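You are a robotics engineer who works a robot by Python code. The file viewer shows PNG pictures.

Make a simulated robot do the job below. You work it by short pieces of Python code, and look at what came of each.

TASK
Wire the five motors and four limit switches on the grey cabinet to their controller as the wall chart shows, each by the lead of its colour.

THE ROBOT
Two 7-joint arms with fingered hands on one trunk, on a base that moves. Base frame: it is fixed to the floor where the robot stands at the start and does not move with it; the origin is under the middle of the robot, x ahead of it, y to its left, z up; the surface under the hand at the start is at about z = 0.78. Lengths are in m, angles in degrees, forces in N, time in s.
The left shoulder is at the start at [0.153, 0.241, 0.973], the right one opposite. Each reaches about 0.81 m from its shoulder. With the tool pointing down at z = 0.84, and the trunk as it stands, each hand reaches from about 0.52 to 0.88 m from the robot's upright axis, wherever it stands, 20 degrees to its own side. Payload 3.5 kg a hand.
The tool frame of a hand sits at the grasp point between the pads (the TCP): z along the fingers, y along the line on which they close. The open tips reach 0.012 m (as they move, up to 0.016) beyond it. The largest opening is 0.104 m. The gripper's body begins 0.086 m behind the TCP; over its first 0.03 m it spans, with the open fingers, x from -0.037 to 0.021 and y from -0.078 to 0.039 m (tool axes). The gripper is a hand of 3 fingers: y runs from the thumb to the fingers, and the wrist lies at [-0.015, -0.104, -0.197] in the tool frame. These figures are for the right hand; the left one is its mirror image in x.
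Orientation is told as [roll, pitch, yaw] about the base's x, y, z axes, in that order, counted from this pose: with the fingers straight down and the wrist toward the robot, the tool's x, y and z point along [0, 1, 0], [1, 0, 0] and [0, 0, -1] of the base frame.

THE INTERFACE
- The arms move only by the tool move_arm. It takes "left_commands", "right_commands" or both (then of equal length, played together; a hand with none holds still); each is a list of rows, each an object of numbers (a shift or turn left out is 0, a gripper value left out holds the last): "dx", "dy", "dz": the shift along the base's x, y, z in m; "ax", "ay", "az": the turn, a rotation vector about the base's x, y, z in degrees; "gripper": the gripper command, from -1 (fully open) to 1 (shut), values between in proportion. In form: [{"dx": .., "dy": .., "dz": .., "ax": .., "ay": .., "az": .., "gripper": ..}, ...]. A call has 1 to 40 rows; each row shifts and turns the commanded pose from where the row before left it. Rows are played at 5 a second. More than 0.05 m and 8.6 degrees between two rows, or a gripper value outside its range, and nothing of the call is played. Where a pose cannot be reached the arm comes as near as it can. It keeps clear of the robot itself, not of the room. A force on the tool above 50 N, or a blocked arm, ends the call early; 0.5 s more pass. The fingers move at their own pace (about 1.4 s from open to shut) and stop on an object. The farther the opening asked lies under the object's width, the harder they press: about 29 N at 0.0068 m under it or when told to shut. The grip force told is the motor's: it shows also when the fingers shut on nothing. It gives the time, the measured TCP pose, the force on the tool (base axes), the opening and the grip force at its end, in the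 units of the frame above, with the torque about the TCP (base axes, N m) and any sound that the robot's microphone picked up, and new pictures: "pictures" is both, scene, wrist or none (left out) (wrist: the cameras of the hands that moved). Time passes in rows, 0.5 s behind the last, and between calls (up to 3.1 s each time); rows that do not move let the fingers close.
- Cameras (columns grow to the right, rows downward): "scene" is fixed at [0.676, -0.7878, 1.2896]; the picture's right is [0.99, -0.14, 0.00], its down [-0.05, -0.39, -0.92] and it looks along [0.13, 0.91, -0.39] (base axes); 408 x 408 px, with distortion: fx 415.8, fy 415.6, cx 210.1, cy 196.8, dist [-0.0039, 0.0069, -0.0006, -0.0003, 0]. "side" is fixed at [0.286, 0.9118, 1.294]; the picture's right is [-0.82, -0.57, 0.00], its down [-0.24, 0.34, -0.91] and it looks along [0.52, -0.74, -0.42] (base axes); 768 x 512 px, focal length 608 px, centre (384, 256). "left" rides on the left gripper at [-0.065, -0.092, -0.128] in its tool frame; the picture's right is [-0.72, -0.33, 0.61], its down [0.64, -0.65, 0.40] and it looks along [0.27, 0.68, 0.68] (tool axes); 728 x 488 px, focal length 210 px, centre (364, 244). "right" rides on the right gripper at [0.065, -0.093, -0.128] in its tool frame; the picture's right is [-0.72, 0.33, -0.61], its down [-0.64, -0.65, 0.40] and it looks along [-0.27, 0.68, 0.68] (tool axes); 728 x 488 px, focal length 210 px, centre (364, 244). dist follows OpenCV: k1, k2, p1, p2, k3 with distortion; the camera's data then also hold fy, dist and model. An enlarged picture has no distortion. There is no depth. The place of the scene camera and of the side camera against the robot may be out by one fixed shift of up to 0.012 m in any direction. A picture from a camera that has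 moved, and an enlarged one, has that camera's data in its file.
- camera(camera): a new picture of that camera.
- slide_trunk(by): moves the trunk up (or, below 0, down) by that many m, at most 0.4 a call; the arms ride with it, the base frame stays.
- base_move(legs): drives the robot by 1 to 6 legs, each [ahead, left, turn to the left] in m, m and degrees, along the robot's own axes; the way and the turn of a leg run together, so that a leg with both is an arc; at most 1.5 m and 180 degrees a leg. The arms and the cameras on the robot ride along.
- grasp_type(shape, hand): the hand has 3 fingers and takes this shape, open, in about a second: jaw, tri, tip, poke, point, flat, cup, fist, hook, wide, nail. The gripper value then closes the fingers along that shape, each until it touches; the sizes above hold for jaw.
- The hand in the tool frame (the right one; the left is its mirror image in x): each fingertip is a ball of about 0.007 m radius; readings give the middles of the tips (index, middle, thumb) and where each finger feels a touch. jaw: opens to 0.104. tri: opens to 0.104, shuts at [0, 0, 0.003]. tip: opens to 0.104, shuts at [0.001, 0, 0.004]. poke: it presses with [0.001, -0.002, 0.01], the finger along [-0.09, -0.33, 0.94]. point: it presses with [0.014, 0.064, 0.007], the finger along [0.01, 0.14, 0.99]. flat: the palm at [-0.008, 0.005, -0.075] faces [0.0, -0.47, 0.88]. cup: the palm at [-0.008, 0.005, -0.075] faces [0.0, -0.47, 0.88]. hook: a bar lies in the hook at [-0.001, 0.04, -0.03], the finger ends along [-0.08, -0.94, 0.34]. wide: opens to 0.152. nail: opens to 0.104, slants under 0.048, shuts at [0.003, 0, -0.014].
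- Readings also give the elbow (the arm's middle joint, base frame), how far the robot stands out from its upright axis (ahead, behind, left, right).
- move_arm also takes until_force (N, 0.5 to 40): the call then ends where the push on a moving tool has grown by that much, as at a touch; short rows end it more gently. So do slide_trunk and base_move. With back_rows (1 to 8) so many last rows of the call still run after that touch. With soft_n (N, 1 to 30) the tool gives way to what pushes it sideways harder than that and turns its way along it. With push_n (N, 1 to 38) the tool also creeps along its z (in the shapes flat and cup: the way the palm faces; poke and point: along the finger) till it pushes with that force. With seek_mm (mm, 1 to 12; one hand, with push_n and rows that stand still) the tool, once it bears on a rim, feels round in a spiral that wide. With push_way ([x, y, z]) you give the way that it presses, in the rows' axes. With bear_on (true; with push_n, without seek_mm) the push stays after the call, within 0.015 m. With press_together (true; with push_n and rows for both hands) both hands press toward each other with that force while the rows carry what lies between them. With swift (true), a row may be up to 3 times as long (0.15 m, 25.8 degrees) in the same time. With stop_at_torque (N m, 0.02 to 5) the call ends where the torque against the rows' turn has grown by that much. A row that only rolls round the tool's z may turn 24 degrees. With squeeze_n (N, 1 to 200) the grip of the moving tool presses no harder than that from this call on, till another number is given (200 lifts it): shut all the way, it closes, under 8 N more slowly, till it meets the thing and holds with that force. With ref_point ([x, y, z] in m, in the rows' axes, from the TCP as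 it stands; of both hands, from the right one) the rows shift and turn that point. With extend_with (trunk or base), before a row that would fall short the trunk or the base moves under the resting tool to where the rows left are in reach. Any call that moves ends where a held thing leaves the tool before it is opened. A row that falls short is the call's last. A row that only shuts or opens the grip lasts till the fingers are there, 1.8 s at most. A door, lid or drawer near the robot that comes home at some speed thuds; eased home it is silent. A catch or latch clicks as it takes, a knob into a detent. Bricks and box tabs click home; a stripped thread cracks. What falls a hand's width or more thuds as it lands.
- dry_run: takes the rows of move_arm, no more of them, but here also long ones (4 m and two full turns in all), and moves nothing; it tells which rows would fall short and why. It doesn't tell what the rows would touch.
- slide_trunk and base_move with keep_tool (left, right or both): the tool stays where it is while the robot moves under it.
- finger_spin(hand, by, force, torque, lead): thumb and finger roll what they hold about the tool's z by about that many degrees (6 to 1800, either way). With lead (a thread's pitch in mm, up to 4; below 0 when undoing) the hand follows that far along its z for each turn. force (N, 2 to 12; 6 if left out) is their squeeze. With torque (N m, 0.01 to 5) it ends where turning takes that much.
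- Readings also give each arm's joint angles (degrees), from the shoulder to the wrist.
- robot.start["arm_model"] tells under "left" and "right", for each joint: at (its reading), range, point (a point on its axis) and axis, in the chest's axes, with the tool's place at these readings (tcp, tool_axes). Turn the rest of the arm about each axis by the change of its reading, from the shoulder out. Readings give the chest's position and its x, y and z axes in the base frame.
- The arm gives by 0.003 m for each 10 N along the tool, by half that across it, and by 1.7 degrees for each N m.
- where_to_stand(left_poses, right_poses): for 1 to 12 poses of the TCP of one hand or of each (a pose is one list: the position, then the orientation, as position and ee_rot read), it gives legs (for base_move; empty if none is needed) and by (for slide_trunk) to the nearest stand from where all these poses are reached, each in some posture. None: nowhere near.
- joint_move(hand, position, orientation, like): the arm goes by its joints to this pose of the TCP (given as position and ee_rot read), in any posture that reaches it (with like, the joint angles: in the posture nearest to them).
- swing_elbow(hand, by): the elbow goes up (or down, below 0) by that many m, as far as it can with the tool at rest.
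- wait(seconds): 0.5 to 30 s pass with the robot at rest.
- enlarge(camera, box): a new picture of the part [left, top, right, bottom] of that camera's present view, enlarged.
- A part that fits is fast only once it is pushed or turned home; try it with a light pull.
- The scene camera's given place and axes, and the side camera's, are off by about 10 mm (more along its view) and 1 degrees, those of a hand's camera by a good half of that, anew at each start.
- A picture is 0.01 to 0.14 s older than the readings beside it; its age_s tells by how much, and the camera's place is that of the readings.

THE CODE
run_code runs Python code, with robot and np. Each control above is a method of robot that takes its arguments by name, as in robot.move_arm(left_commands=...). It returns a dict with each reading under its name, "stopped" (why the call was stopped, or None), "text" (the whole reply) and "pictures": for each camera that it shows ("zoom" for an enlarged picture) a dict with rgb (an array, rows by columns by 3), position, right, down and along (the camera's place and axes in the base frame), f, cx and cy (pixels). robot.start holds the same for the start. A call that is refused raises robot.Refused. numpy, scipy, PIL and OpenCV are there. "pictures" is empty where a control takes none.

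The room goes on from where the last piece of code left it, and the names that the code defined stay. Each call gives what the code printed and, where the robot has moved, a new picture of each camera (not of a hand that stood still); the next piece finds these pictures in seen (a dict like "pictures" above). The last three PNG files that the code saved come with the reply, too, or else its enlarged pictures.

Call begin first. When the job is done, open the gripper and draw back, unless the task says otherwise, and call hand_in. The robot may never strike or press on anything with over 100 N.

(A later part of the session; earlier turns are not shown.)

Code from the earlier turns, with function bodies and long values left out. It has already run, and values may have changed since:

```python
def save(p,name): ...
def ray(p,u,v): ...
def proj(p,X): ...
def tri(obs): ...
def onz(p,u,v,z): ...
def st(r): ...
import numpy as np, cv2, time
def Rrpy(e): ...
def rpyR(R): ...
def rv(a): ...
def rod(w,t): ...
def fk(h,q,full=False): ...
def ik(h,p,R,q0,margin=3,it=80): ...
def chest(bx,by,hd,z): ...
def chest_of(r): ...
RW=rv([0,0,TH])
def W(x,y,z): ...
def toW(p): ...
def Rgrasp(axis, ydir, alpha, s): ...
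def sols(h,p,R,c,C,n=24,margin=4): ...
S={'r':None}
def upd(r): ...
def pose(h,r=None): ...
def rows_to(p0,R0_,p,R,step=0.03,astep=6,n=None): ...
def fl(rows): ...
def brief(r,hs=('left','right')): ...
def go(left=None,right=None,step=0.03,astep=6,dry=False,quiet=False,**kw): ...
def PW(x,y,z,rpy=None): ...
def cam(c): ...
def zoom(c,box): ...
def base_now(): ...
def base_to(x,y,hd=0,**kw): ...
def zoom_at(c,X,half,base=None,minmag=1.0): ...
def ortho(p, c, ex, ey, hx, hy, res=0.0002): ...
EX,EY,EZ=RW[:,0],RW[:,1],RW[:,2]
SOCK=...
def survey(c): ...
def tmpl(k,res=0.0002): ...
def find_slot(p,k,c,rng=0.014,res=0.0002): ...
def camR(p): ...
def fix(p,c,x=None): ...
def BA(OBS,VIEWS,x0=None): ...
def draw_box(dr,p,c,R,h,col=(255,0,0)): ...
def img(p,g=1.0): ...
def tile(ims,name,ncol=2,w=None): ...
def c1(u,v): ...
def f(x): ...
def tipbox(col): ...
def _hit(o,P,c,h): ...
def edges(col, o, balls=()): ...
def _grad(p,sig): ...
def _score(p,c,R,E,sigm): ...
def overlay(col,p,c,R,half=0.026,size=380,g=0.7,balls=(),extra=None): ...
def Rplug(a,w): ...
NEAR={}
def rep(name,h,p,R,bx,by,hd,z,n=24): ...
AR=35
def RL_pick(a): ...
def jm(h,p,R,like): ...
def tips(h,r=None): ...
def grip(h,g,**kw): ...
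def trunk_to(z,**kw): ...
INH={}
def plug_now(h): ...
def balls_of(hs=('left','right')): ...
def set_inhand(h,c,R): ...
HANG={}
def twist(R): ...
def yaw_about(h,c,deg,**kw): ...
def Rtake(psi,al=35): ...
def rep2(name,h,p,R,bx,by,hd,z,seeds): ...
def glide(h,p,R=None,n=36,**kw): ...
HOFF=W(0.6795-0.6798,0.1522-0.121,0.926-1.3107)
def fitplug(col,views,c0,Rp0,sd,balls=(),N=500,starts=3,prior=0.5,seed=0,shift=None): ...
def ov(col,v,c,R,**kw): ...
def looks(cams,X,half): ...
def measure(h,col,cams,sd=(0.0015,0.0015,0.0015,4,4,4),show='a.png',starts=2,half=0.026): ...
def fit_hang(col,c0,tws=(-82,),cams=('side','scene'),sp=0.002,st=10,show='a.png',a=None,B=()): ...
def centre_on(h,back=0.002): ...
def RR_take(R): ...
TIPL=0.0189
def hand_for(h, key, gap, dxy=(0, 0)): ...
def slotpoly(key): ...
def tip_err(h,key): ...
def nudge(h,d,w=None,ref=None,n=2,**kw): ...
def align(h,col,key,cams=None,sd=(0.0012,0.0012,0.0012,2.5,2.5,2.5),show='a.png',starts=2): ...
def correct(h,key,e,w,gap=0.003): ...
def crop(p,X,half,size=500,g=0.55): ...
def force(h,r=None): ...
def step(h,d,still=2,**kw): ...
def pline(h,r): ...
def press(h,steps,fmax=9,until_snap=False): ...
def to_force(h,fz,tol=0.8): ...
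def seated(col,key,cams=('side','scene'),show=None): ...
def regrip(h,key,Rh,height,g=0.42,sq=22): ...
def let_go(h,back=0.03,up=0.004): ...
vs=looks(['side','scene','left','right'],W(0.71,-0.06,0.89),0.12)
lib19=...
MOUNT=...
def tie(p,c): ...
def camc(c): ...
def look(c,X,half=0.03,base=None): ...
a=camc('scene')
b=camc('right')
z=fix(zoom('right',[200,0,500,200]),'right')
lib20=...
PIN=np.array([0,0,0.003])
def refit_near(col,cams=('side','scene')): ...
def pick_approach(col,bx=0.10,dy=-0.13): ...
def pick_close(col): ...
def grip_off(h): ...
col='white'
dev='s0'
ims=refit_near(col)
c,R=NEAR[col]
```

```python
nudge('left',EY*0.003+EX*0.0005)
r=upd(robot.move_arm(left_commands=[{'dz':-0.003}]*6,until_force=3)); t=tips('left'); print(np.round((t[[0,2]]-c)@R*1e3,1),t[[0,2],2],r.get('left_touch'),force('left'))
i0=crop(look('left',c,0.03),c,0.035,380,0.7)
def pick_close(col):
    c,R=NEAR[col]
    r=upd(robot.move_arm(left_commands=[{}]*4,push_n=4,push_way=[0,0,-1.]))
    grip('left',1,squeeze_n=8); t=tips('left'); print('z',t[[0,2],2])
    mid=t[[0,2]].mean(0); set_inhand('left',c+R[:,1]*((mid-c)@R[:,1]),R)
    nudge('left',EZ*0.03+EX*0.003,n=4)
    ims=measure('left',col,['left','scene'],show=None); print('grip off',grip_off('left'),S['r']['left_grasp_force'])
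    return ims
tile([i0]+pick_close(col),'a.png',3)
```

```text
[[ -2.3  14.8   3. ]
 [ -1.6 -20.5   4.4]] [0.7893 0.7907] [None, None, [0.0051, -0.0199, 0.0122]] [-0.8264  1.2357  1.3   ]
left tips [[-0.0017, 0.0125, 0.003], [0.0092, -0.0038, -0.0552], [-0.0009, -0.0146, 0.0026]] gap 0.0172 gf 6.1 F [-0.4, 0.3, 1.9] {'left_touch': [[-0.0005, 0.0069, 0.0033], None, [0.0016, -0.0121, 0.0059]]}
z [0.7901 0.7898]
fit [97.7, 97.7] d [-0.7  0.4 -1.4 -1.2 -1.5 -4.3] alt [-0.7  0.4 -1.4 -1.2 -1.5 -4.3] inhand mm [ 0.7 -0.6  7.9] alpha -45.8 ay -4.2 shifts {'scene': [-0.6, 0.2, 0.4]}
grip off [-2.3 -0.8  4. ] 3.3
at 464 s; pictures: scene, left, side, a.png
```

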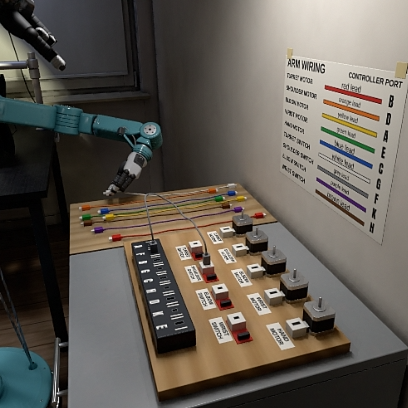

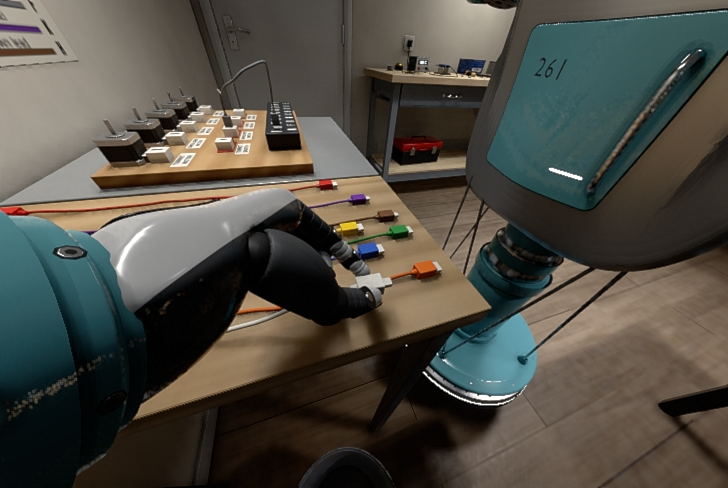

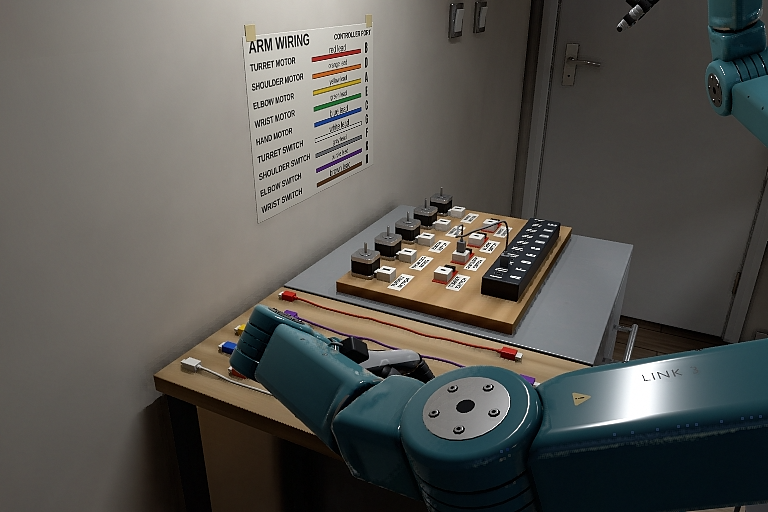

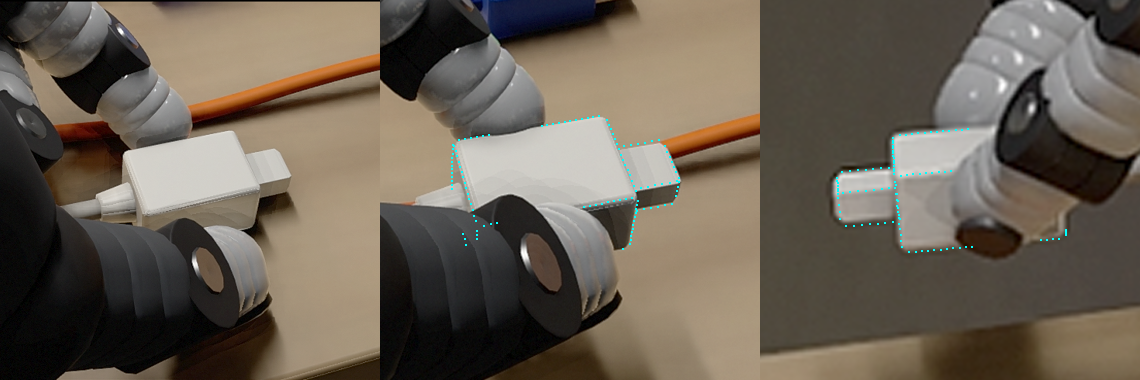

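```python
lib21=r'''
def peel(col):
    grip('left',1,squeeze_n=8)
    cw=toW(NEAR[col][0]); x,y=cw[:2]; dx=x-0.523
    go(left=(W(0.56+dx,y,0.95),None),step=0.012,quiet=True)
    go(left=PW(0.61+dx*0.8,y-0.015,1.05,[-50,0,-45]),step=0.012,astep=4,quiet=True)
    go(left=PW(0.69+dx*0.6,y-0.025,1.16,[-70,0,-15]),step=0.01,astep=3,quiet=True)
    go(left=PW(0.69+dx*0.6,y-0.028,1.24,[-85,0,0]),step=0.008,astep=3,quiet=True)
    go(left=PW(0.69+dx*0.3,y-0.028,1.31,[-85,0,0]),step=0.008,astep=3)
    trunk_to(1.17)
'''
open('lib21.py','w').write(lib21); exec(lib21)
peel(col)
ims=measure('left',col,['left'],show=None,sd=(0.001,0.0005,0.001,2,4,2)); print(grip_off('left'))
ims+=fit_hang(col,pose('left')[0]+HOFF,(-82,-30,30),sp=0.004,st=15,show=None); tile(ims,'a.png',3)
```

```text
left tips [[-0.001, 0.0125, 0.005], [0.0092, -0.0038, -0.0552], [0.0002, -0.0148, 0.0019]] gap 0.0137 gf 3.5 F [-0.5, -0.2, 0.1] {'left_touch': [[-0.0005, 0.0071, 0.0043], None, [-0.001, -0.0085, 0.0029]]}
  OFF left [ 0.0038 -0.0024  0.0003] 0.5
left W [0.7098 0.3051 1.3093] rpyW [-84.7   0.2  -0.2] F [-0.2, 0.1, -0.8] gap 0.012 gf 3.7 q [128.7, 51.4, -83.7, 92.6, 122.7, -30.1, 74.0] elbW [0.41 0.66 1.19]
chest [0.1537, 0.2295, 1.1642] None
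fit [41.6, 41.5] d [  0.9   0.2  -0.4  -0.7 -10.4   0.5] alt [  0.9   0.2  -0.4  -0.5 -10.4   0.5] inhand mm [ 0.3 -0.5  8.8] alpha -56.2 ay -3.5 shifts {}
[-1.4 -0.4  5.1]
hang [0.712  0.3328 0.9967] twist -3.0 axis [ 0.008 -0.052 -0.999] [(110, -78), (167, -3), (167, -3)] {'side': [0.1, 0.1, -0.1], 'scene': [-0.2, 0.1, 0.2]}
at 481 s; pictures: scene, right, left, side, a.png
```

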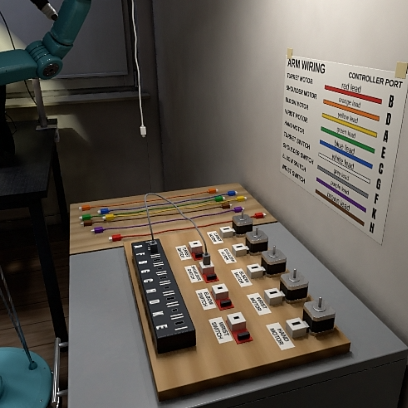

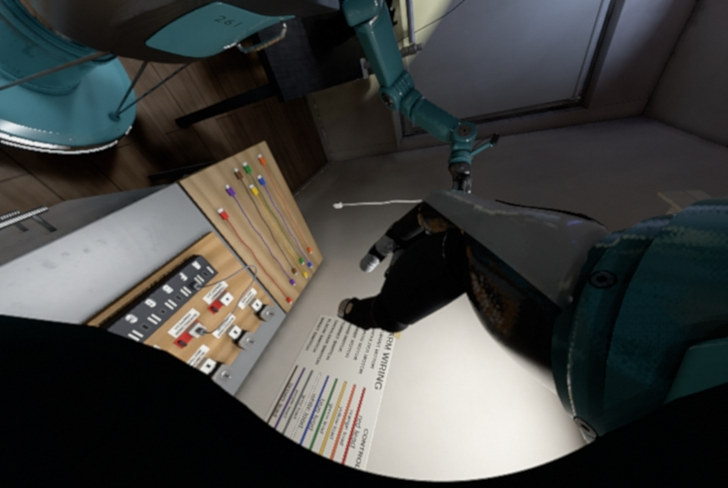

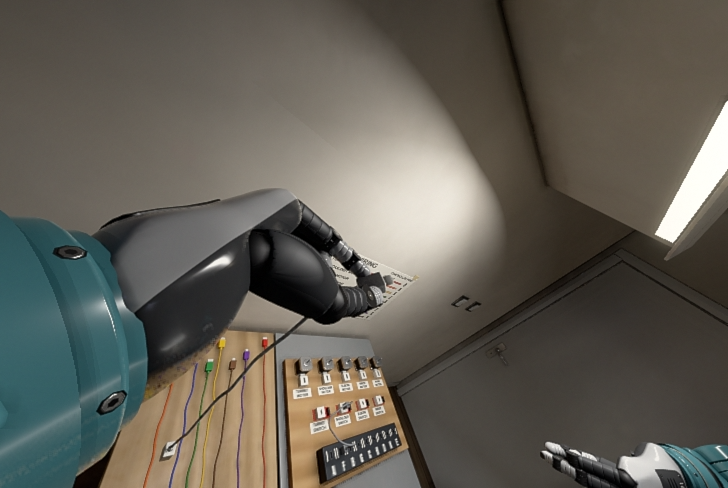

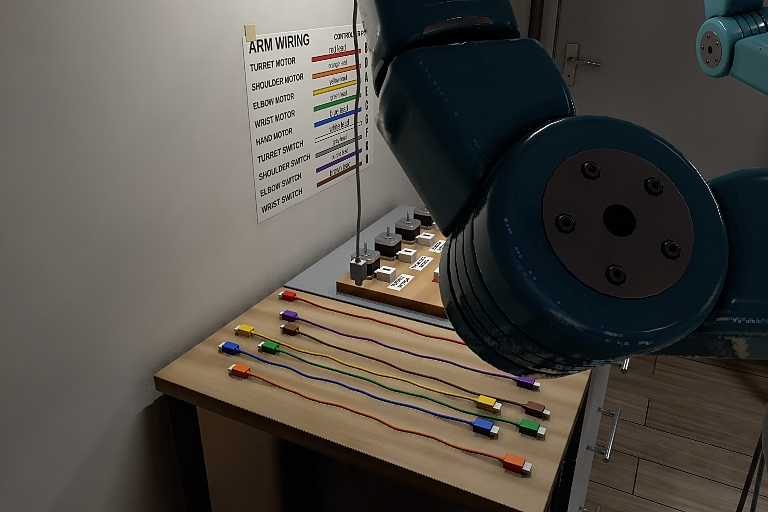

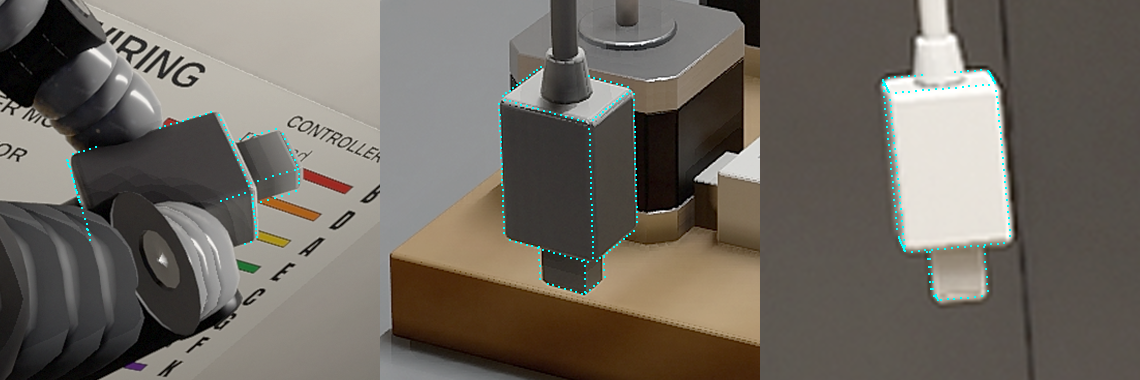

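```python
lib22=r'''
def RR_take(R):
    a=R[:,0]; t=R[:,2]*np.sign(R[:,2]@(EX*0.7+EY)); return Rgrasp(a,t,AR,1)
def take_prepare(col):
    bx,by,_=base_now(); R=HANG['R']; Rt=RR_take(R); psi=rpyR(RW.T@Rt)[2]-90; print('psi',round(psi))
    grip('right',0.3,squeeze_n=5)
    yw=by-0.10-0.06*np.sin(np.radians(psi))
    go(right=(W(bx+0.475,yw,1.03),Rt),step=0.025,astep=5)
    off=HANG['c']-pose('left')[0]; off[0]=off[0]
    glide('left',W(bx+0.585,by-0.095,1.0)-off); upd(robot.wait(seconds=3))
    return fit_hang(col,pose('left')[0]+off,(twist(R),),sp=0.004,st=10,show=None)
def take_approach(col,back=0.0035):
    c,R=HANG['c'],HANG['R']; Rt=RR_take(R); tgt=c-R[:,0]*back-Rt@PIN
    wd=-Rt[:,2]+R[:,0]*(Rt[:,2]@R[:,0]); wd/=np.linalg.norm(wd)
    go(right=(tgt+wd*0.045,Rt),step=0.015,quiet=True)
    go(right=(tgt,Rt),step=0.006); ims=[]
    for it in range(4):
        upd(robot.wait(seconds=2))
        ims=fit_hang(col,HANG['c'],(twist(HANG['R']),),sp=0.002,st=4,cams=('side','scene','right'),B=balls_of(['right']),show=None)
        e=HANG['c']-HANG['R'][:,0]*back-tips('right')[[0,2]].mean(0); el=e@HANG['R']; print('  e (a,w,t) mm',np.round(el*1e3,1))
        if abs(el[0])<0.0015 and abs(el[1])<0.001 and abs(el[2])<0.003: break
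        nudge('right',e,n=3)
    return ims
def take_close(col):
    set_inhand('right',HANG['c'],HANG['R'])
    grip('right',0.5,squeeze_n=5); grip('right',1,squeeze_n=5); step('right',np.zeros(3))
    grip('right',1,squeeze_n=9)
    ims=measure('right',col,['right','side','scene'],sd=(0.0015,0.0015,0.0015,4,4,4),show=None); print('grip off',grip_off('right'))
    return ims
'''
open('lib22.py','w').write(lib22); exec(lib22)
i1=take_prepare(col); i2=take_approach(col); tile(i1+i2,'a.png',3)
```

```text
psi -3
right tips [[-0.0001, 0.0251, 0.004], [-0.009, -0.0042, -0.0473], [-0.0007, -0.0254, 0.0029]] gap 0.0348 gf 0.0 F [-1.3, -0.2, -0.1] {'left_touch': [[-0.0006, 0.006, 0.0041], None, [-0.0016, -0.0092, 0.0032]]}
right W [0.6061 0.1025 1.0305] rpyW [-35.4   3.1  86.9] F [0.0, -0.8, 0.0] gap 0.0357 gf 0.0 q [71.7, 41.9, -48.6, 129.4, 63.9, -78.1, -24.2] elbW [ 0.43 -0.22  1.07]
left W [0.7144 0.0767 1.3837] rpyW [-84.6   0.1  -0.1] F [-0.3, -0.5, -0.4] gap 0.0113 gf 4.1 q [107.4, 9.2, -55.3, 75.0, 67.3, -43.4, 103.9] elbW [0.5  0.47 1.22]
hang [0.7158 0.1071 0.9987] twist 1.1 axis [ 0.001 -0.049 -0.999] [(159, 1)] {'side': [0.1, 0.1, -0.1], 'scene': [-0.1, 0.0, 0.0]}
right W [0.7134 0.1072 1.0073] rpyW [-35.1   3.   91.1] F [0.3, 0.6, 0.0] gap 0.0357 gf 0.1 q [73.7, 33.9, -50.9, 101.2, 68.9, -69.7, -48.1] elbW [ 0.45 -0.18  1.06]
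hang [0.717  0.1039 0.9995] twist -2.4 axis [-0.003 -0.028 -1.   ] [(135, -2)] {'side': [-0.5, 0.1, -0.8], 'scene': [-0.7, -0.1, -0.6], 'right': [0.0, 0.0, 0.0]}
  e (a,w,t) mm [1.8 1.7 2.9]
hang [0.7173 0.1027 0.9988] twist -1.0 axis [ 0.003 -0.023 -1.   ] [(127, -1)] {'side': [-0.7, -0.0, -0.6], 'scene': [-1.2, 0.3, 0.4], 'right': [0.0, 0.0, 0.0]}
  e (a,w,t) mm [-1.8 -1.9  1.8]
hang [0.7171 0.1021 0.9984] twist -1.8 axis [ 0.    -0.035 -0.999] [(137, -2)] {'side': [-0.1, -0.0, -0.0], 'scene': [-0.5, 0.2, 0.5], 'right': [0.0, 0.0, 0.0]}
  e (a,w,t) mm [0.8 1.6 0.9]
hang [0.7171 0.1029 0.999 ] twist -1.4 axis [-0.005 -0.038 -0.999] [(138, -1)] {'side': [-0.3, -0.0, -0.2], 'scene': [-0.4, -0.0, -0.2], 'right': [0.0, 0.0, 0.0]}
  e (a,w,t) mm [ 1.   0.6 -0.2]
at 510 s; pictures: scene, right, left, side, a.png
```

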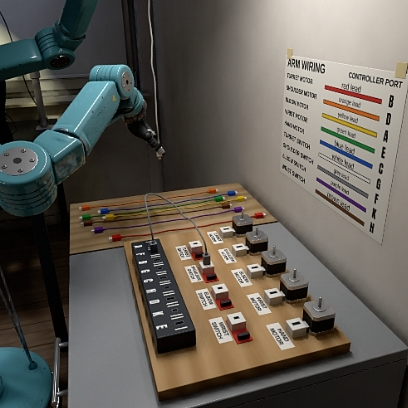

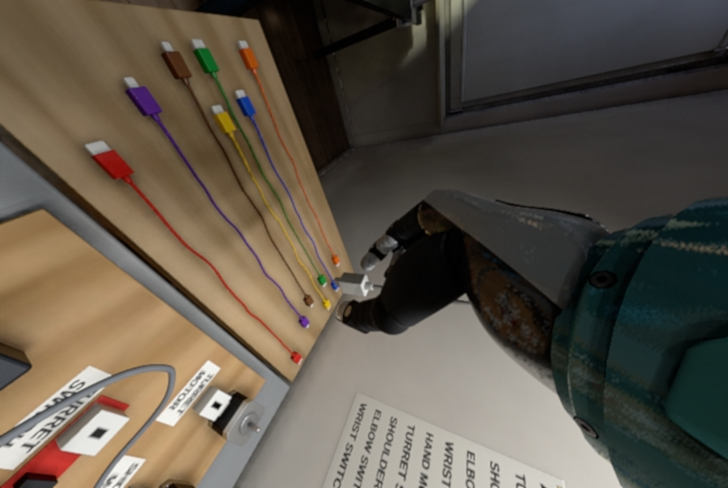

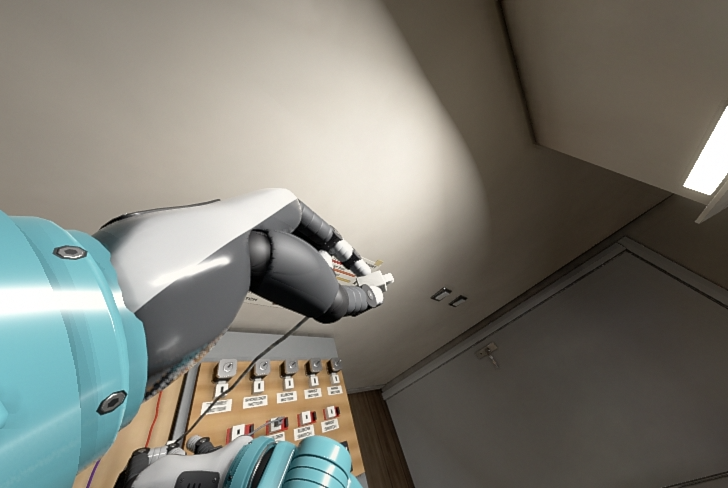

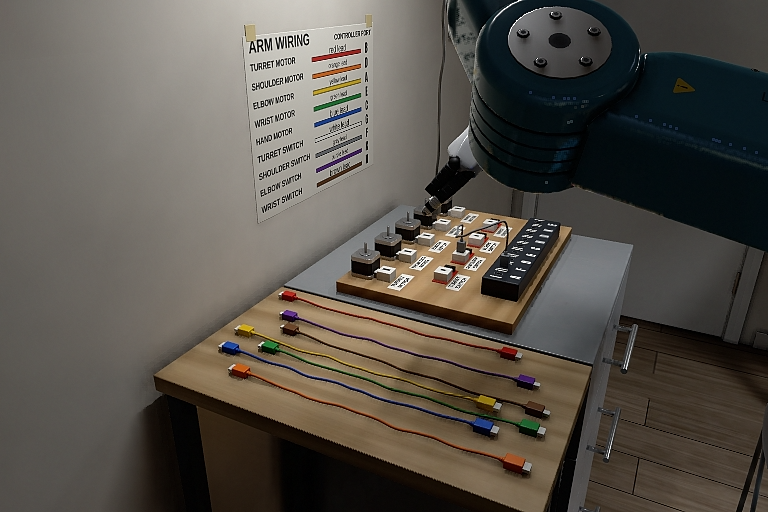

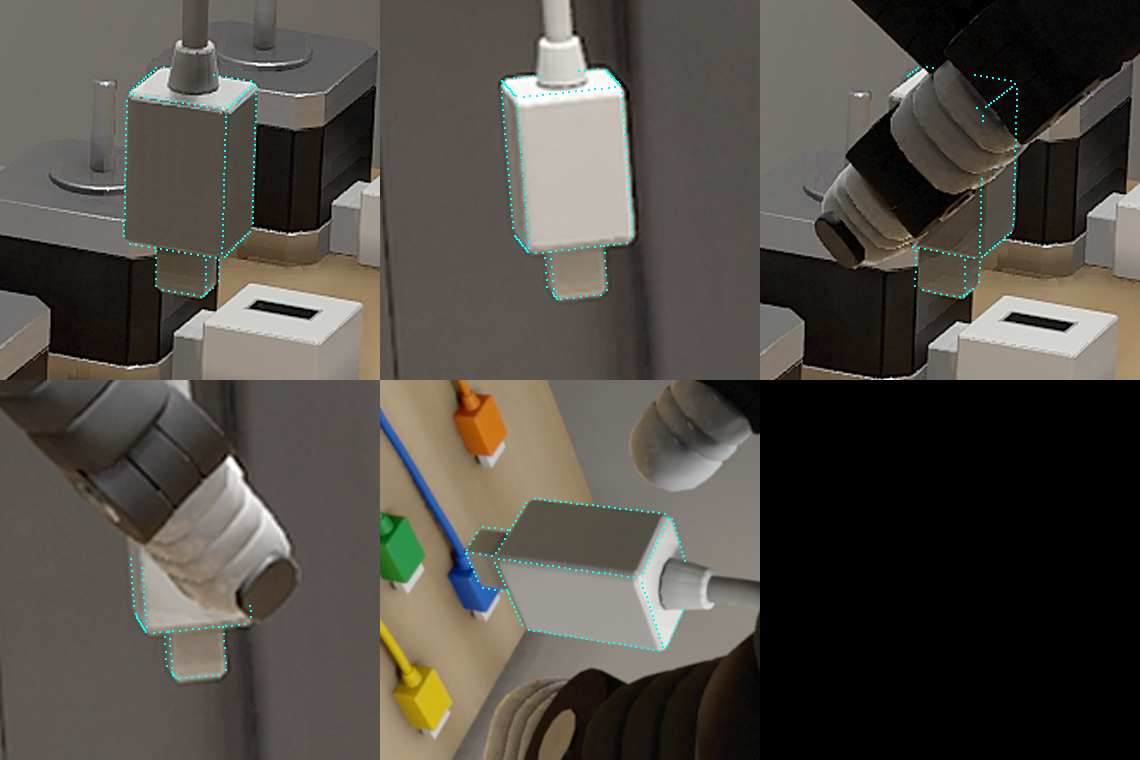

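```python
lib22=lib22.replace("nudge('right',e,n=3)","nudge('right',e*0.7,n=3)").replace("abs(el[0])<0.0015 and abs(el[1])<0.001 ","abs(el[0])<0.002 and abs(el[1])<0.0013 ")
lib22+=r'''
def to_device(dev,z=1.0,bx=None):
    d=toW(SOCK[dev]); bx=bx or (0.11 if dev[0]=='s' else 0.16)
    pr=pose('right')[0]
    go(left=(pr+EY*0.13+EZ*0.22+EX*0.01,RW@Rrpy([-70,0,0])),step=0.015,quiet=True)
    go(right=(pr,hand_for('right',dev,0)[1]),step=0.015,astep=4,quiet=True)
    base_to(bx,d[1]+0.10); brief(S['r'])
'''
open('lib22.py','w').write(lib22); exec(lib22)
ims=take_close(col)
to_device(dev)
ims+=measure('left',col,['left'],show=None,sd=(0.001,0.0005,0.001,2,4,2)); print(grip_off('left'))
tile(ims,'a.png',4)
```

```text
right tips [[0.0004, 0.0206, 0.004], [-0.009, -0.0042, -0.0473], [0.0003, -0.0211, 0.0026]] gap 0.0254 gf 0.0 F [-0.3, -0.1, 0.8] {'left_touch': [[-0.0011, 0.0071, 0.0037], None, [-0.0012, -0.0084, 0.0027]]}
right tips [[0.0006, 0.0092, 0.0039], [-0.0092, -0.004, -0.0515], [-0.0003, -0.0143, 0.0032]] gap 0.0061 gf 4.8 F [0.5, -0.6, 0.1] {'left_touch': [[-0.0005, 0.0066, 0.0037], None, [-0.0008, -0.0086, 0.0029]], 'right_touch': [[0.0011, 0.0038, 0.0043], None, [-0.0004, -0.0079, 0.0029]]}
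right tips [[0.0008, 0.0084, 0.0038], [-0.0088, -0.0018, -0.058], [0.0, -0.0135, 0.0032]] gap 0.0065 gf 9.6 F [0.1, 0.0, -1.1] {'left_touch': [[-0.0015, 0.0069, 0.0037], None, [-0.0012, -0.0081, 0.0035]], 'right_touch': [[0.0012, 0.0045, 0.0039], None, [0.0, -0.0071, 0.0038]]}
fit [127.8, 127.6] d [-0.1 -0.1  2.  -3.9 -1.8  0.5] alt [-0.1 -0.1  2.  -4.  -1.8  0.6] inhand mm [ 1.7 -2.   7.4] alpha 34.9 ay -1.1 shifts {'side': [-0.4, -0.0, -0.3], 'scene': [-0.3, -0.1, -0.5]}
grip off [-3.9 -1.1  0.6]
base [0.1088 0.0491 0.4   ] None
left W [0.7059 0.0799 1.2268] rpyW [-70.    0.1   0.5] F [-0.2, -0.1, -0.5] gap 0.0122 gf 3.8 q [90.8, 36.4, -55.0, 95.5, 79.3, -46.3, 83.2] elbW [0.44 0.45 1.14]
right W [ 0.6948 -0.0515  1.0055] rpyW [-34.7  -1.5  88.7] F [0.4, -0.4, 1.0] gap 0.0055 gf 8.6 q [70.9, 35.6, -48.8, 102.3, 69.2, -66.4, -46.2] elbW [ 0.42 -0.35  1.06]
fit [46.3, 44.4] d [0.7 0.5 0.5 0.6 1.  0.9] alt [ 0.9  0.6  0.3  0.3 -1.4 -0.4] inhand mm [-0.6  0.   8.9] alpha -55.2 ay -2.6 shifts {}
[-3.1 -1.5  4.6]
at 520 s; pictures: scene, right, left, side, a.png
```

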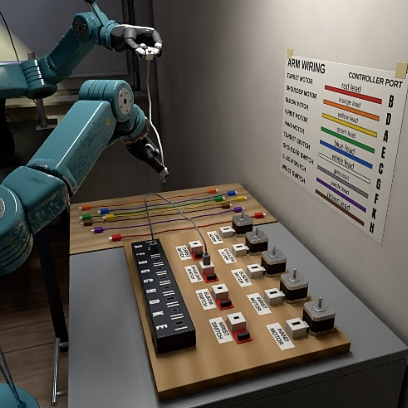

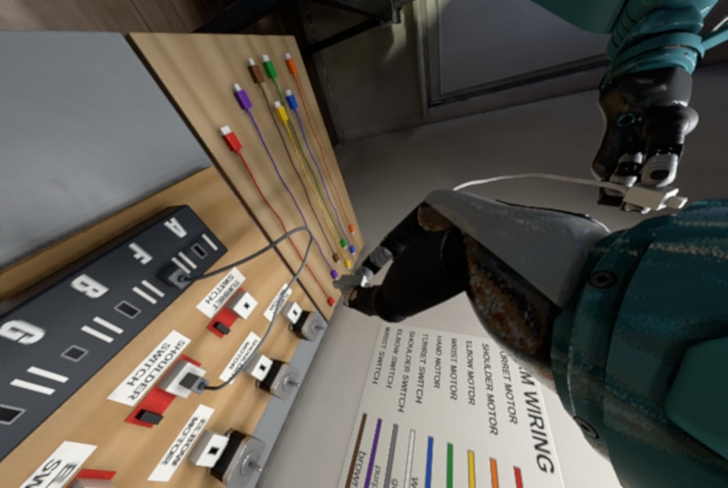

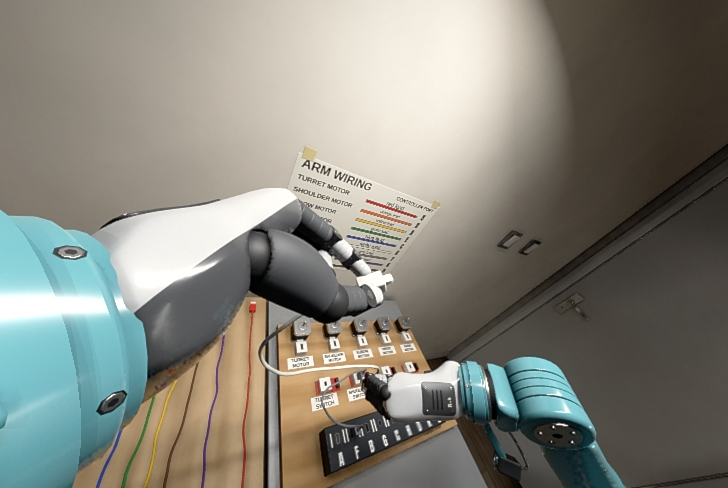

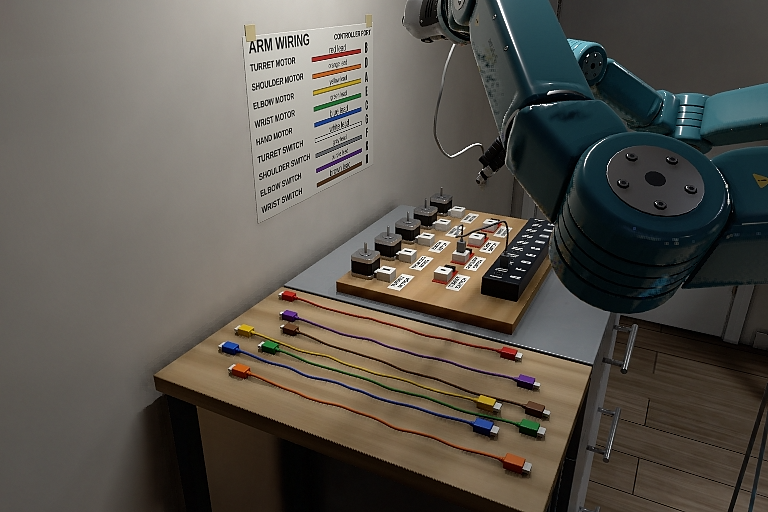

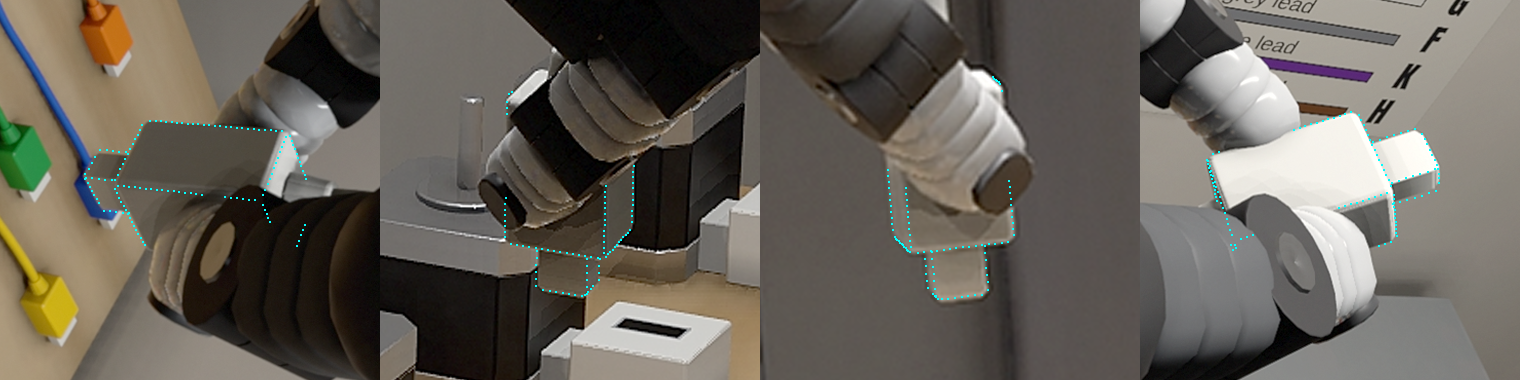

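```python
lib23=r'''
def dev_approach(col,dev,pre=(0,-0.02,0),L=0.10,left=(-0.03,0.17,0.23),tz=1.09):
    pf,Rf=hand_for('right',dev,0.012); d=toW(SOCK[dev])
    pp=pf-Rf[:,2]*L+RW@np.array(pre); pr=pose('right')[0]
    hi=pp.copy(); hi[2]=max(pr[2],pp[2])
    pl=SOCK[dev]+RW@np.array(left); Rl=RW@Rrpy([-65,0,0])
    go(right=(hi,Rf),left=(pl+EZ*(hi[2]-pp[2]+0.05),Rl),step=0.012,quiet=True)
    dz=S['r']['chest position'][2]-tz
    r=upd(robot.slide_trunk(by=-float(min(dz,hi[2]-pp[2]+0.01))))
    go(right=(pp,Rf),left=(pl+EZ*0.03,Rl),step=0.01,quiet=True)
    r=go(right=(pf,Rf),left=(pl,Rl),step=0.007,until_force=4)
    return r
def fine(h,col,key,cams=None,gap=0.004,n=3,tol=0.00045):
    ims=[]
    for i in range(n):
        e,w=align(h,col,key,cams=cams,show=None,sd=(0.0013,0.0013,0.0013,2.5,3,2.5) if i==0 else (0.001,0.001,0.001,2,2,2)); ims=S['ims']
        if np.hypot(*e[:2])<tol and np.abs(w).max()<2 and e[2]<gap+0.002: return ims
        g=gap if np.hypot(*e[:2])<0.003 else max(e[2],gap)
        correct(h,key,e,w*0.8,g); step(h,np.zeros(3),1)
    return ims
'''
open('lib23.py','w').write(lib23); exec(lib23)
dev_approach(col,dev)
ims=fine('right',col,dev); tile(ims,'a.png',3)
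```

```text
left W [0.7283 0.1133 1.0514] rpyW [-65.    0.1  -0.1] F [0.6, 0.1, 0.5] gap 0.0122 gf 3.9 q [70.4, 32.1, -33.6, 99.9, 70.0, -57.4, 68.2] elbW [0.44 0.44 0.96]
right W [ 0.7562 -0.0551  0.8589] rpyW [-35.2  -0.8  88.7] F [0.4, -0.8, -0.6] gap 0.0055 gf 9.1 q [67.0, 30.4, -46.0, 91.8, 64.7, -61.4, -57.8] elbW [ 0.44 -0.33  0.94]
align [104.9, 104.9] d [ 0.1 -0.2  0.1  2.2 -1.5  0.3] alt [ 0.  -0.2  0.1  2.1 -1.5  0.3] {'right': (0.89, [-1.4, 1.2, -0.7])} 
   tip err mm [-1.45 -0.15 11.3 ] rot fix [1.8 0.6 2.2] inhand [ 3.5 -0.9  7. ] tips [0.0008, 0.0084, 0.0038] [0.0, -0.0135, 0.0032]
align [103.0, 102.7] d [-0.3  1.7  0.8 -1.2  0.3 -0.2] alt [-0.3  1.7  0.8 -0.9  0.3 -0.3] {'right': (0.86, [-0.2, 0.7, 0.5])} 
   tip err mm [ 0.46 -0.14  4.26] rot fix [-0.   0.1 -0.8] inhand [ 1.8 -1.   7.2] tips [0.0008, 0.0084, 0.0038] [0.0, -0.0135, 0.0032]
align [91.9, 91.8] d [ 0.1 -0.8  1.2 -0.7 -0.7 -0.8] alt [ 0.1 -0.7  1.2 -0.4 -0.9 -0.9] {'right': (0.79, [0.0, -0.7, -0.7])} 
   tip err mm [-0.15  0.78  3.03] rot fix [ 0.7 -0.7 -1.1] inhand [ 2.7 -3.   7.4] tips [0.0008, 0.0084, 0.0038] [0.0, -0.0135, 0.0032]
at 532 s; pictures: scene, right, left, side, a.png
```

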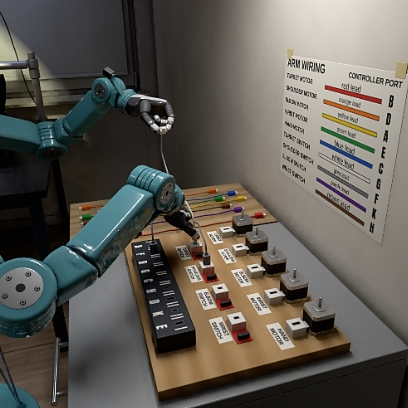

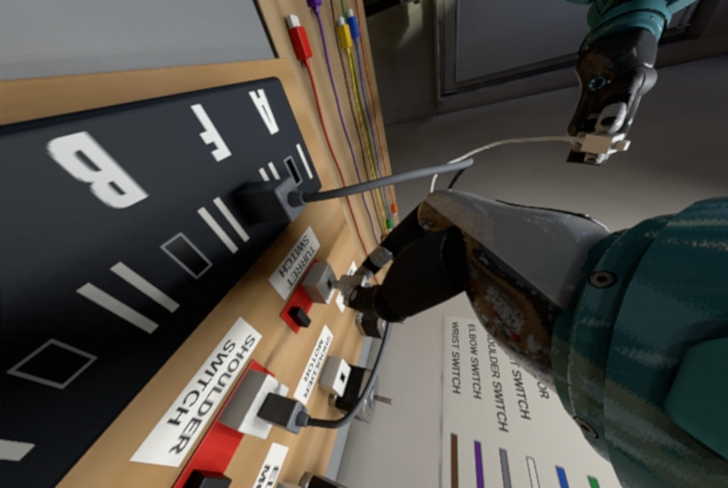

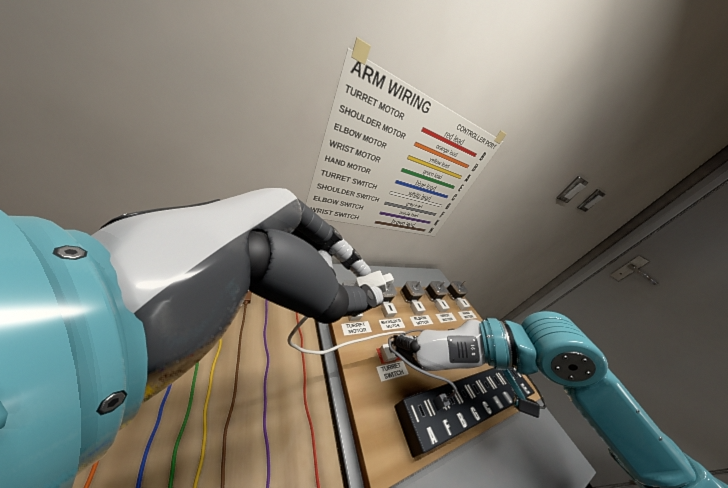

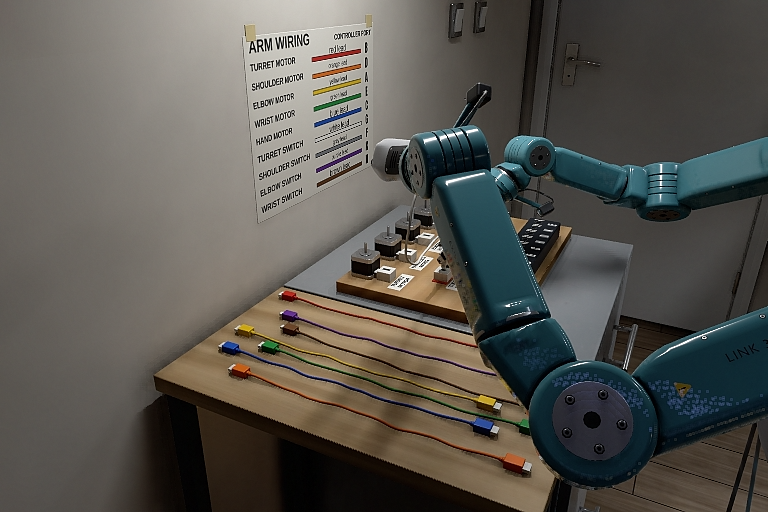

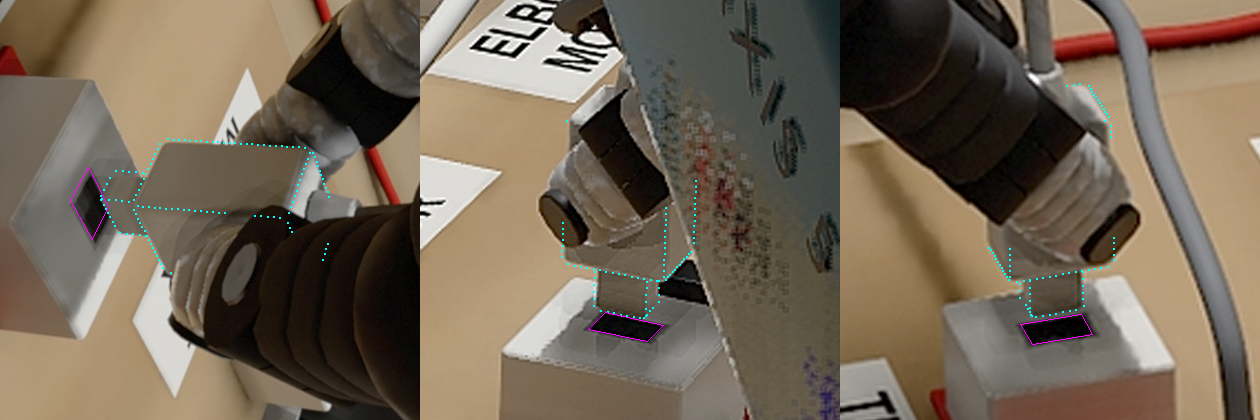

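```python
lib24=r'''
def start_in(h,col,key,cams=None,f=5):
    press(h,[0.003,0.002]+[0.0015]*7,f)
    cams=cams or [h,'side','scene']
    c0,Rp=plug_now(h); vs=looks(cams,SOCK[key]+EZ*0.012,0.03)
    c,R,b=fitplug(col,vs,SOCK[key]+EZ*0.0172,Rp,(0.0015,0.0008,0.0008,2,3,3),balls_of([h]),starts=2,shift=[0.001 if v['cam'] in MOUNT else 0.0002 for v in vs])
    e=toW(c+R[:,0]*TIPL-SOCK[key])*1e3; print('tip now mm',np.round(e,1),'axis',np.round(toW(R[:,0]),3),[round(float(x[0])) for x in b])
    S['ims']=[crop(v,SOCK[key]+EZ*0.012,0.022,420) for v in vs]
    return e
def drive_home(h,sq=18,fmax=15):
    S['heard']=[]
    grip(h,1,squeeze_n=sq)
    press(h,[0.002]*10,fmax,until_snap=True)
    if S['heard']: press(h,[0.002]*5,12.5)
    print('heard',S['heard'])
'''
open('lib24.py','w').write(lib24); exec(lib24)
e=start_in('right',col,dev); ims=S['ims']
if e[2]<-1.0:
    drive_home('right'); ims+=[crop(v,SOCK[dev]+EZ*0.012,0.022,420) for v in looks(['right','side','scene'],SOCK[dev]+EZ*0.012,0.03)]
tile(ims,'a.png',3)
```

```text
z 0.8477 F [0.  0.3 0. ] gf 8.2 gap 0.0055  
  z 0.8465 F [0.1 0.3 0.7] gf 8.9 gap 0.0058  
  z 0.846 F [0.  0.5 1.3] gf 9.2 gap 0.006  
  z 0.8446 F [-0.   0.7  3.1] gf 8.7 gap 0.0061  
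  z 0.8441 F [0.  1.1 3.9] gf 8.9 gap 0.0061  
  z 0.8435 F [0.  0.8 5.8] gf 8.9 gap 0.0063  
tip now mm [-0.1 -0.5 -1.4] axis [-0.001 -0.034 -0.999] [101, 101]
right tips [[0.0016, 0.0078, 0.0045], [-0.0093, -0.0017, -0.0592], [-0.0008, -0.012, 0.0022]] gap 0.0056 gf 17.4 F [-0.5, 0.8, 4.5] {'left_touch': [[-0.0015, 0.0069, 0.0042], None, [-0.0005, -0.0082, 0.0035]], 'right_touch': [[0.0018, 0.0046, 0.0036], None, [-0.0011, -0.0066, 0.003]]}
  z 0.8427 F [-0.7  1.7  6.6] gf 17.8 gap 0.0052  
  z 0.8424 F [-1.   2.   8.4] gf 18.2 gap 0.0052  
  z 0.8409 F [-1.3  1.8 11. ] gf 18.1 gap 0.0052  
  z 0.8398 F [-1.8  1.5 13.6] gf 18.1 gap 0.0053  
  z 0.8395 F [-2.1  2.2 14.9] gf 18.5 gap 0.0053  
  z 0.8398 F [-2.   1.6 16.4] gf 17.7 gap 0.0053  
heard []
at 542 s; pictures: scene, right, side, a.png
```

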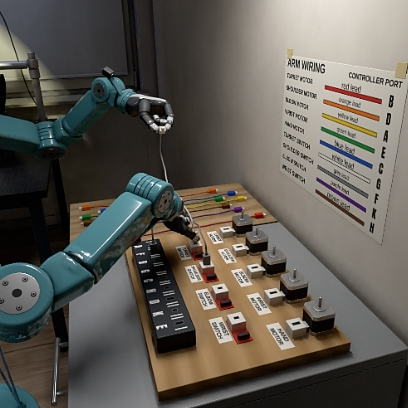

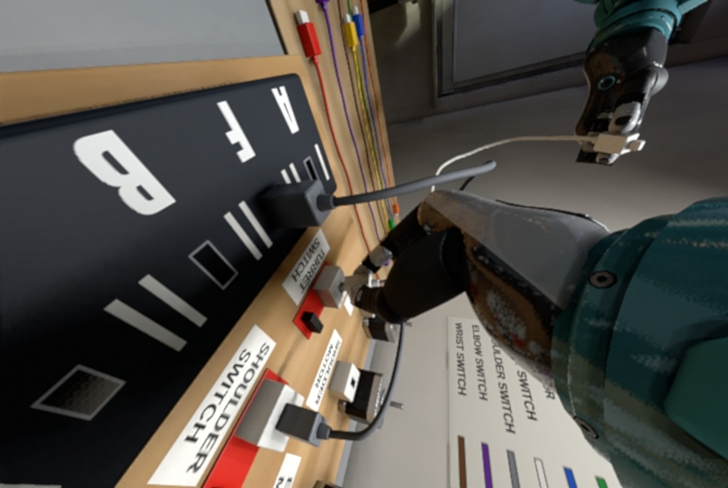

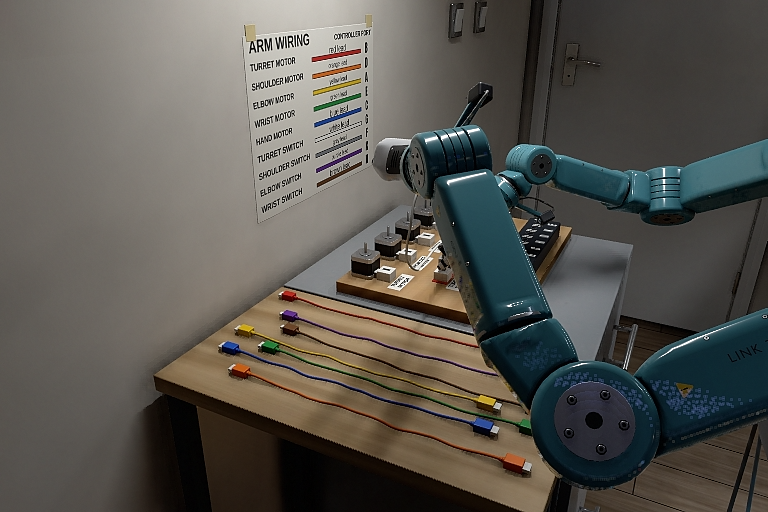

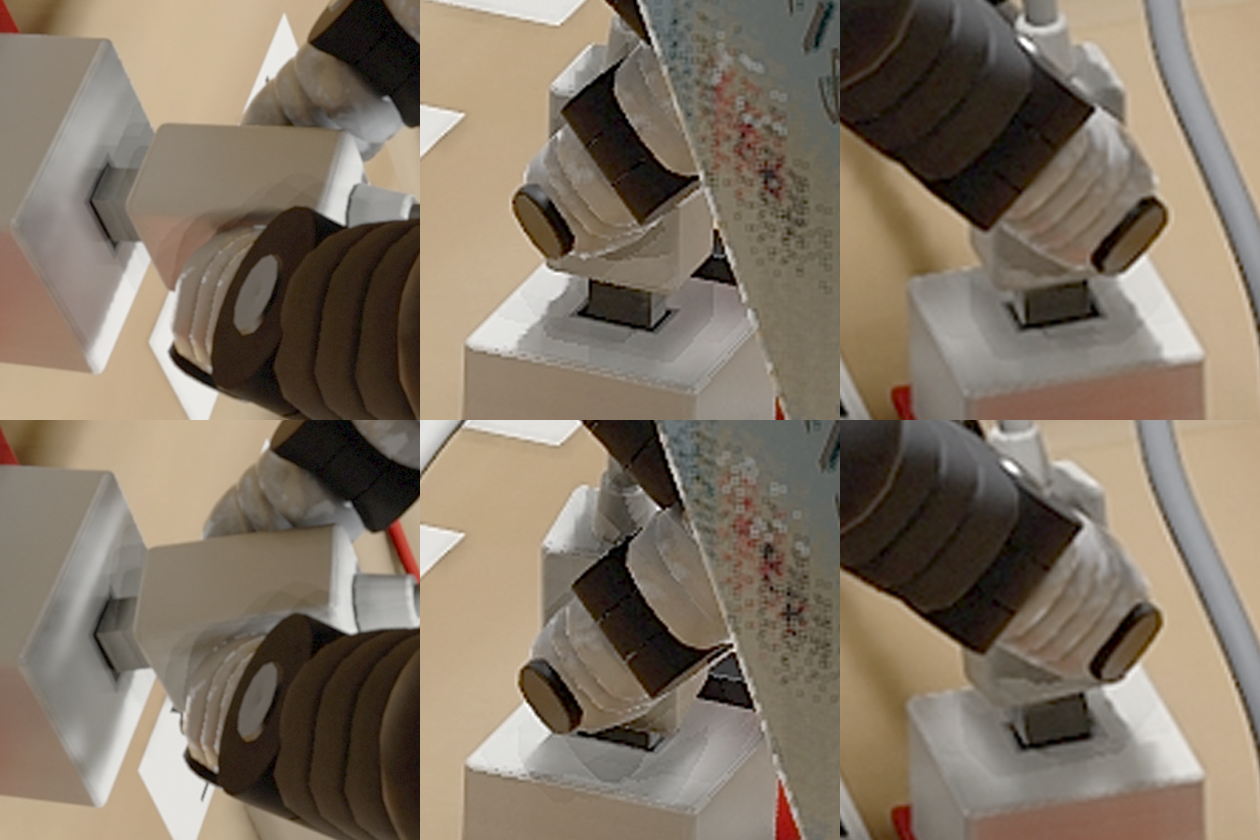

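```python
lib24+=r'''
def in_fit(h,col,key,z=0.017,cams=None,sd=(0.002,0.001,0.001,3,5,5)):
    cams=cams or [h,'side','scene']
    c0,Rp=plug_now(h); Rp=Rplug(-EZ,EX*np.sign(Rp[:,1]@EX)); vs=looks(cams,SOCK[key]+EZ*0.012,0.03); B=balls_of([h])
    c,R,b=fitplug(col,vs,SOCK[key]+EZ*z,Rp,sd,B,starts=2,prior=0.3,shift=[0.001 if v['cam'] in MOUNT else 0.0002 for v in vs])
    e=toW(c+R[:,0]*TIPL-SOCK[key])*1e3; print('tip now mm',np.round(e,1),'centre',np.round(toW(c-SOCK[key])*1e3,1),'axis',np.round(toW(R[:,0]),3),'twist',round(twist(R),1),[round(float(x[0])) for x in b])
    S['ims']=[ov(col,v,c,R,size=420,balls=B,extra=slotpoly(key)) for v in vs]; S['views']=vs
    return e,c,R
'''
open('lib24.py','w').write(lib24); exec(lib24)
e,c,R=in_fit('right',col,dev); ims=S['ims']; brief(S['r'],['right'])
to_force('right',2.5,1.2)
e,c,R=in_fit('right',col,dev); brief(S['r'],['right']); tile(ims+S['ims'],'a.png',3)
print(toW(tips('right')[[0,2]]-c))
```

```text
tip now mm [-0.3 -1.2 -1.1] centre [-1.4  1.  17.7] axis [ 0.061 -0.114 -0.992] twist 4.4 [84, 81]
right W [ 0.7564 -0.0538  0.8398] rpyW [-36.   -3.4  89.1] F [-2.5, 0.7, 16.2] gap 0.0053 gf 17.7 q [63.4, 30.8, -45.2, 91.0, 65.8, -56.7, -61.0] elbW [ 0.43 -0.33  0.93]
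  z 0.8406 F [-1.7  1.7 11.2] gf 18.7 gap 0.0053  
  z 0.8409 F [-0.7  2.6  5.1] gf 18.1 gap 0.0052  
  z 0.8412 F [-0.1  2.7  3. ] gf 18.3 gap 0.0052  
tip now mm [ 0.1 -0.7 -1.2] centre [-1.   1.  17.6] axis [ 0.059 -0.088 -0.994] twist 1.3 [85, 85]
right W [ 0.755  -0.0545  0.8412] rpyW [-35.3  -3.2  89. ] F [-0.9, 2.2, 2.9] gap 0.0052 gf 18.3 q [64.1, 30.7, -45.2, 90.9, 66.1, -57.9, -60.5] elbW [ 0.44 -0.32  0.93]
[[-0.0014  0.0103 -0.0022]
 [ 0.0013 -0.0094  0.0018]]
at 544 s; pictures: scene, side, a.png
```

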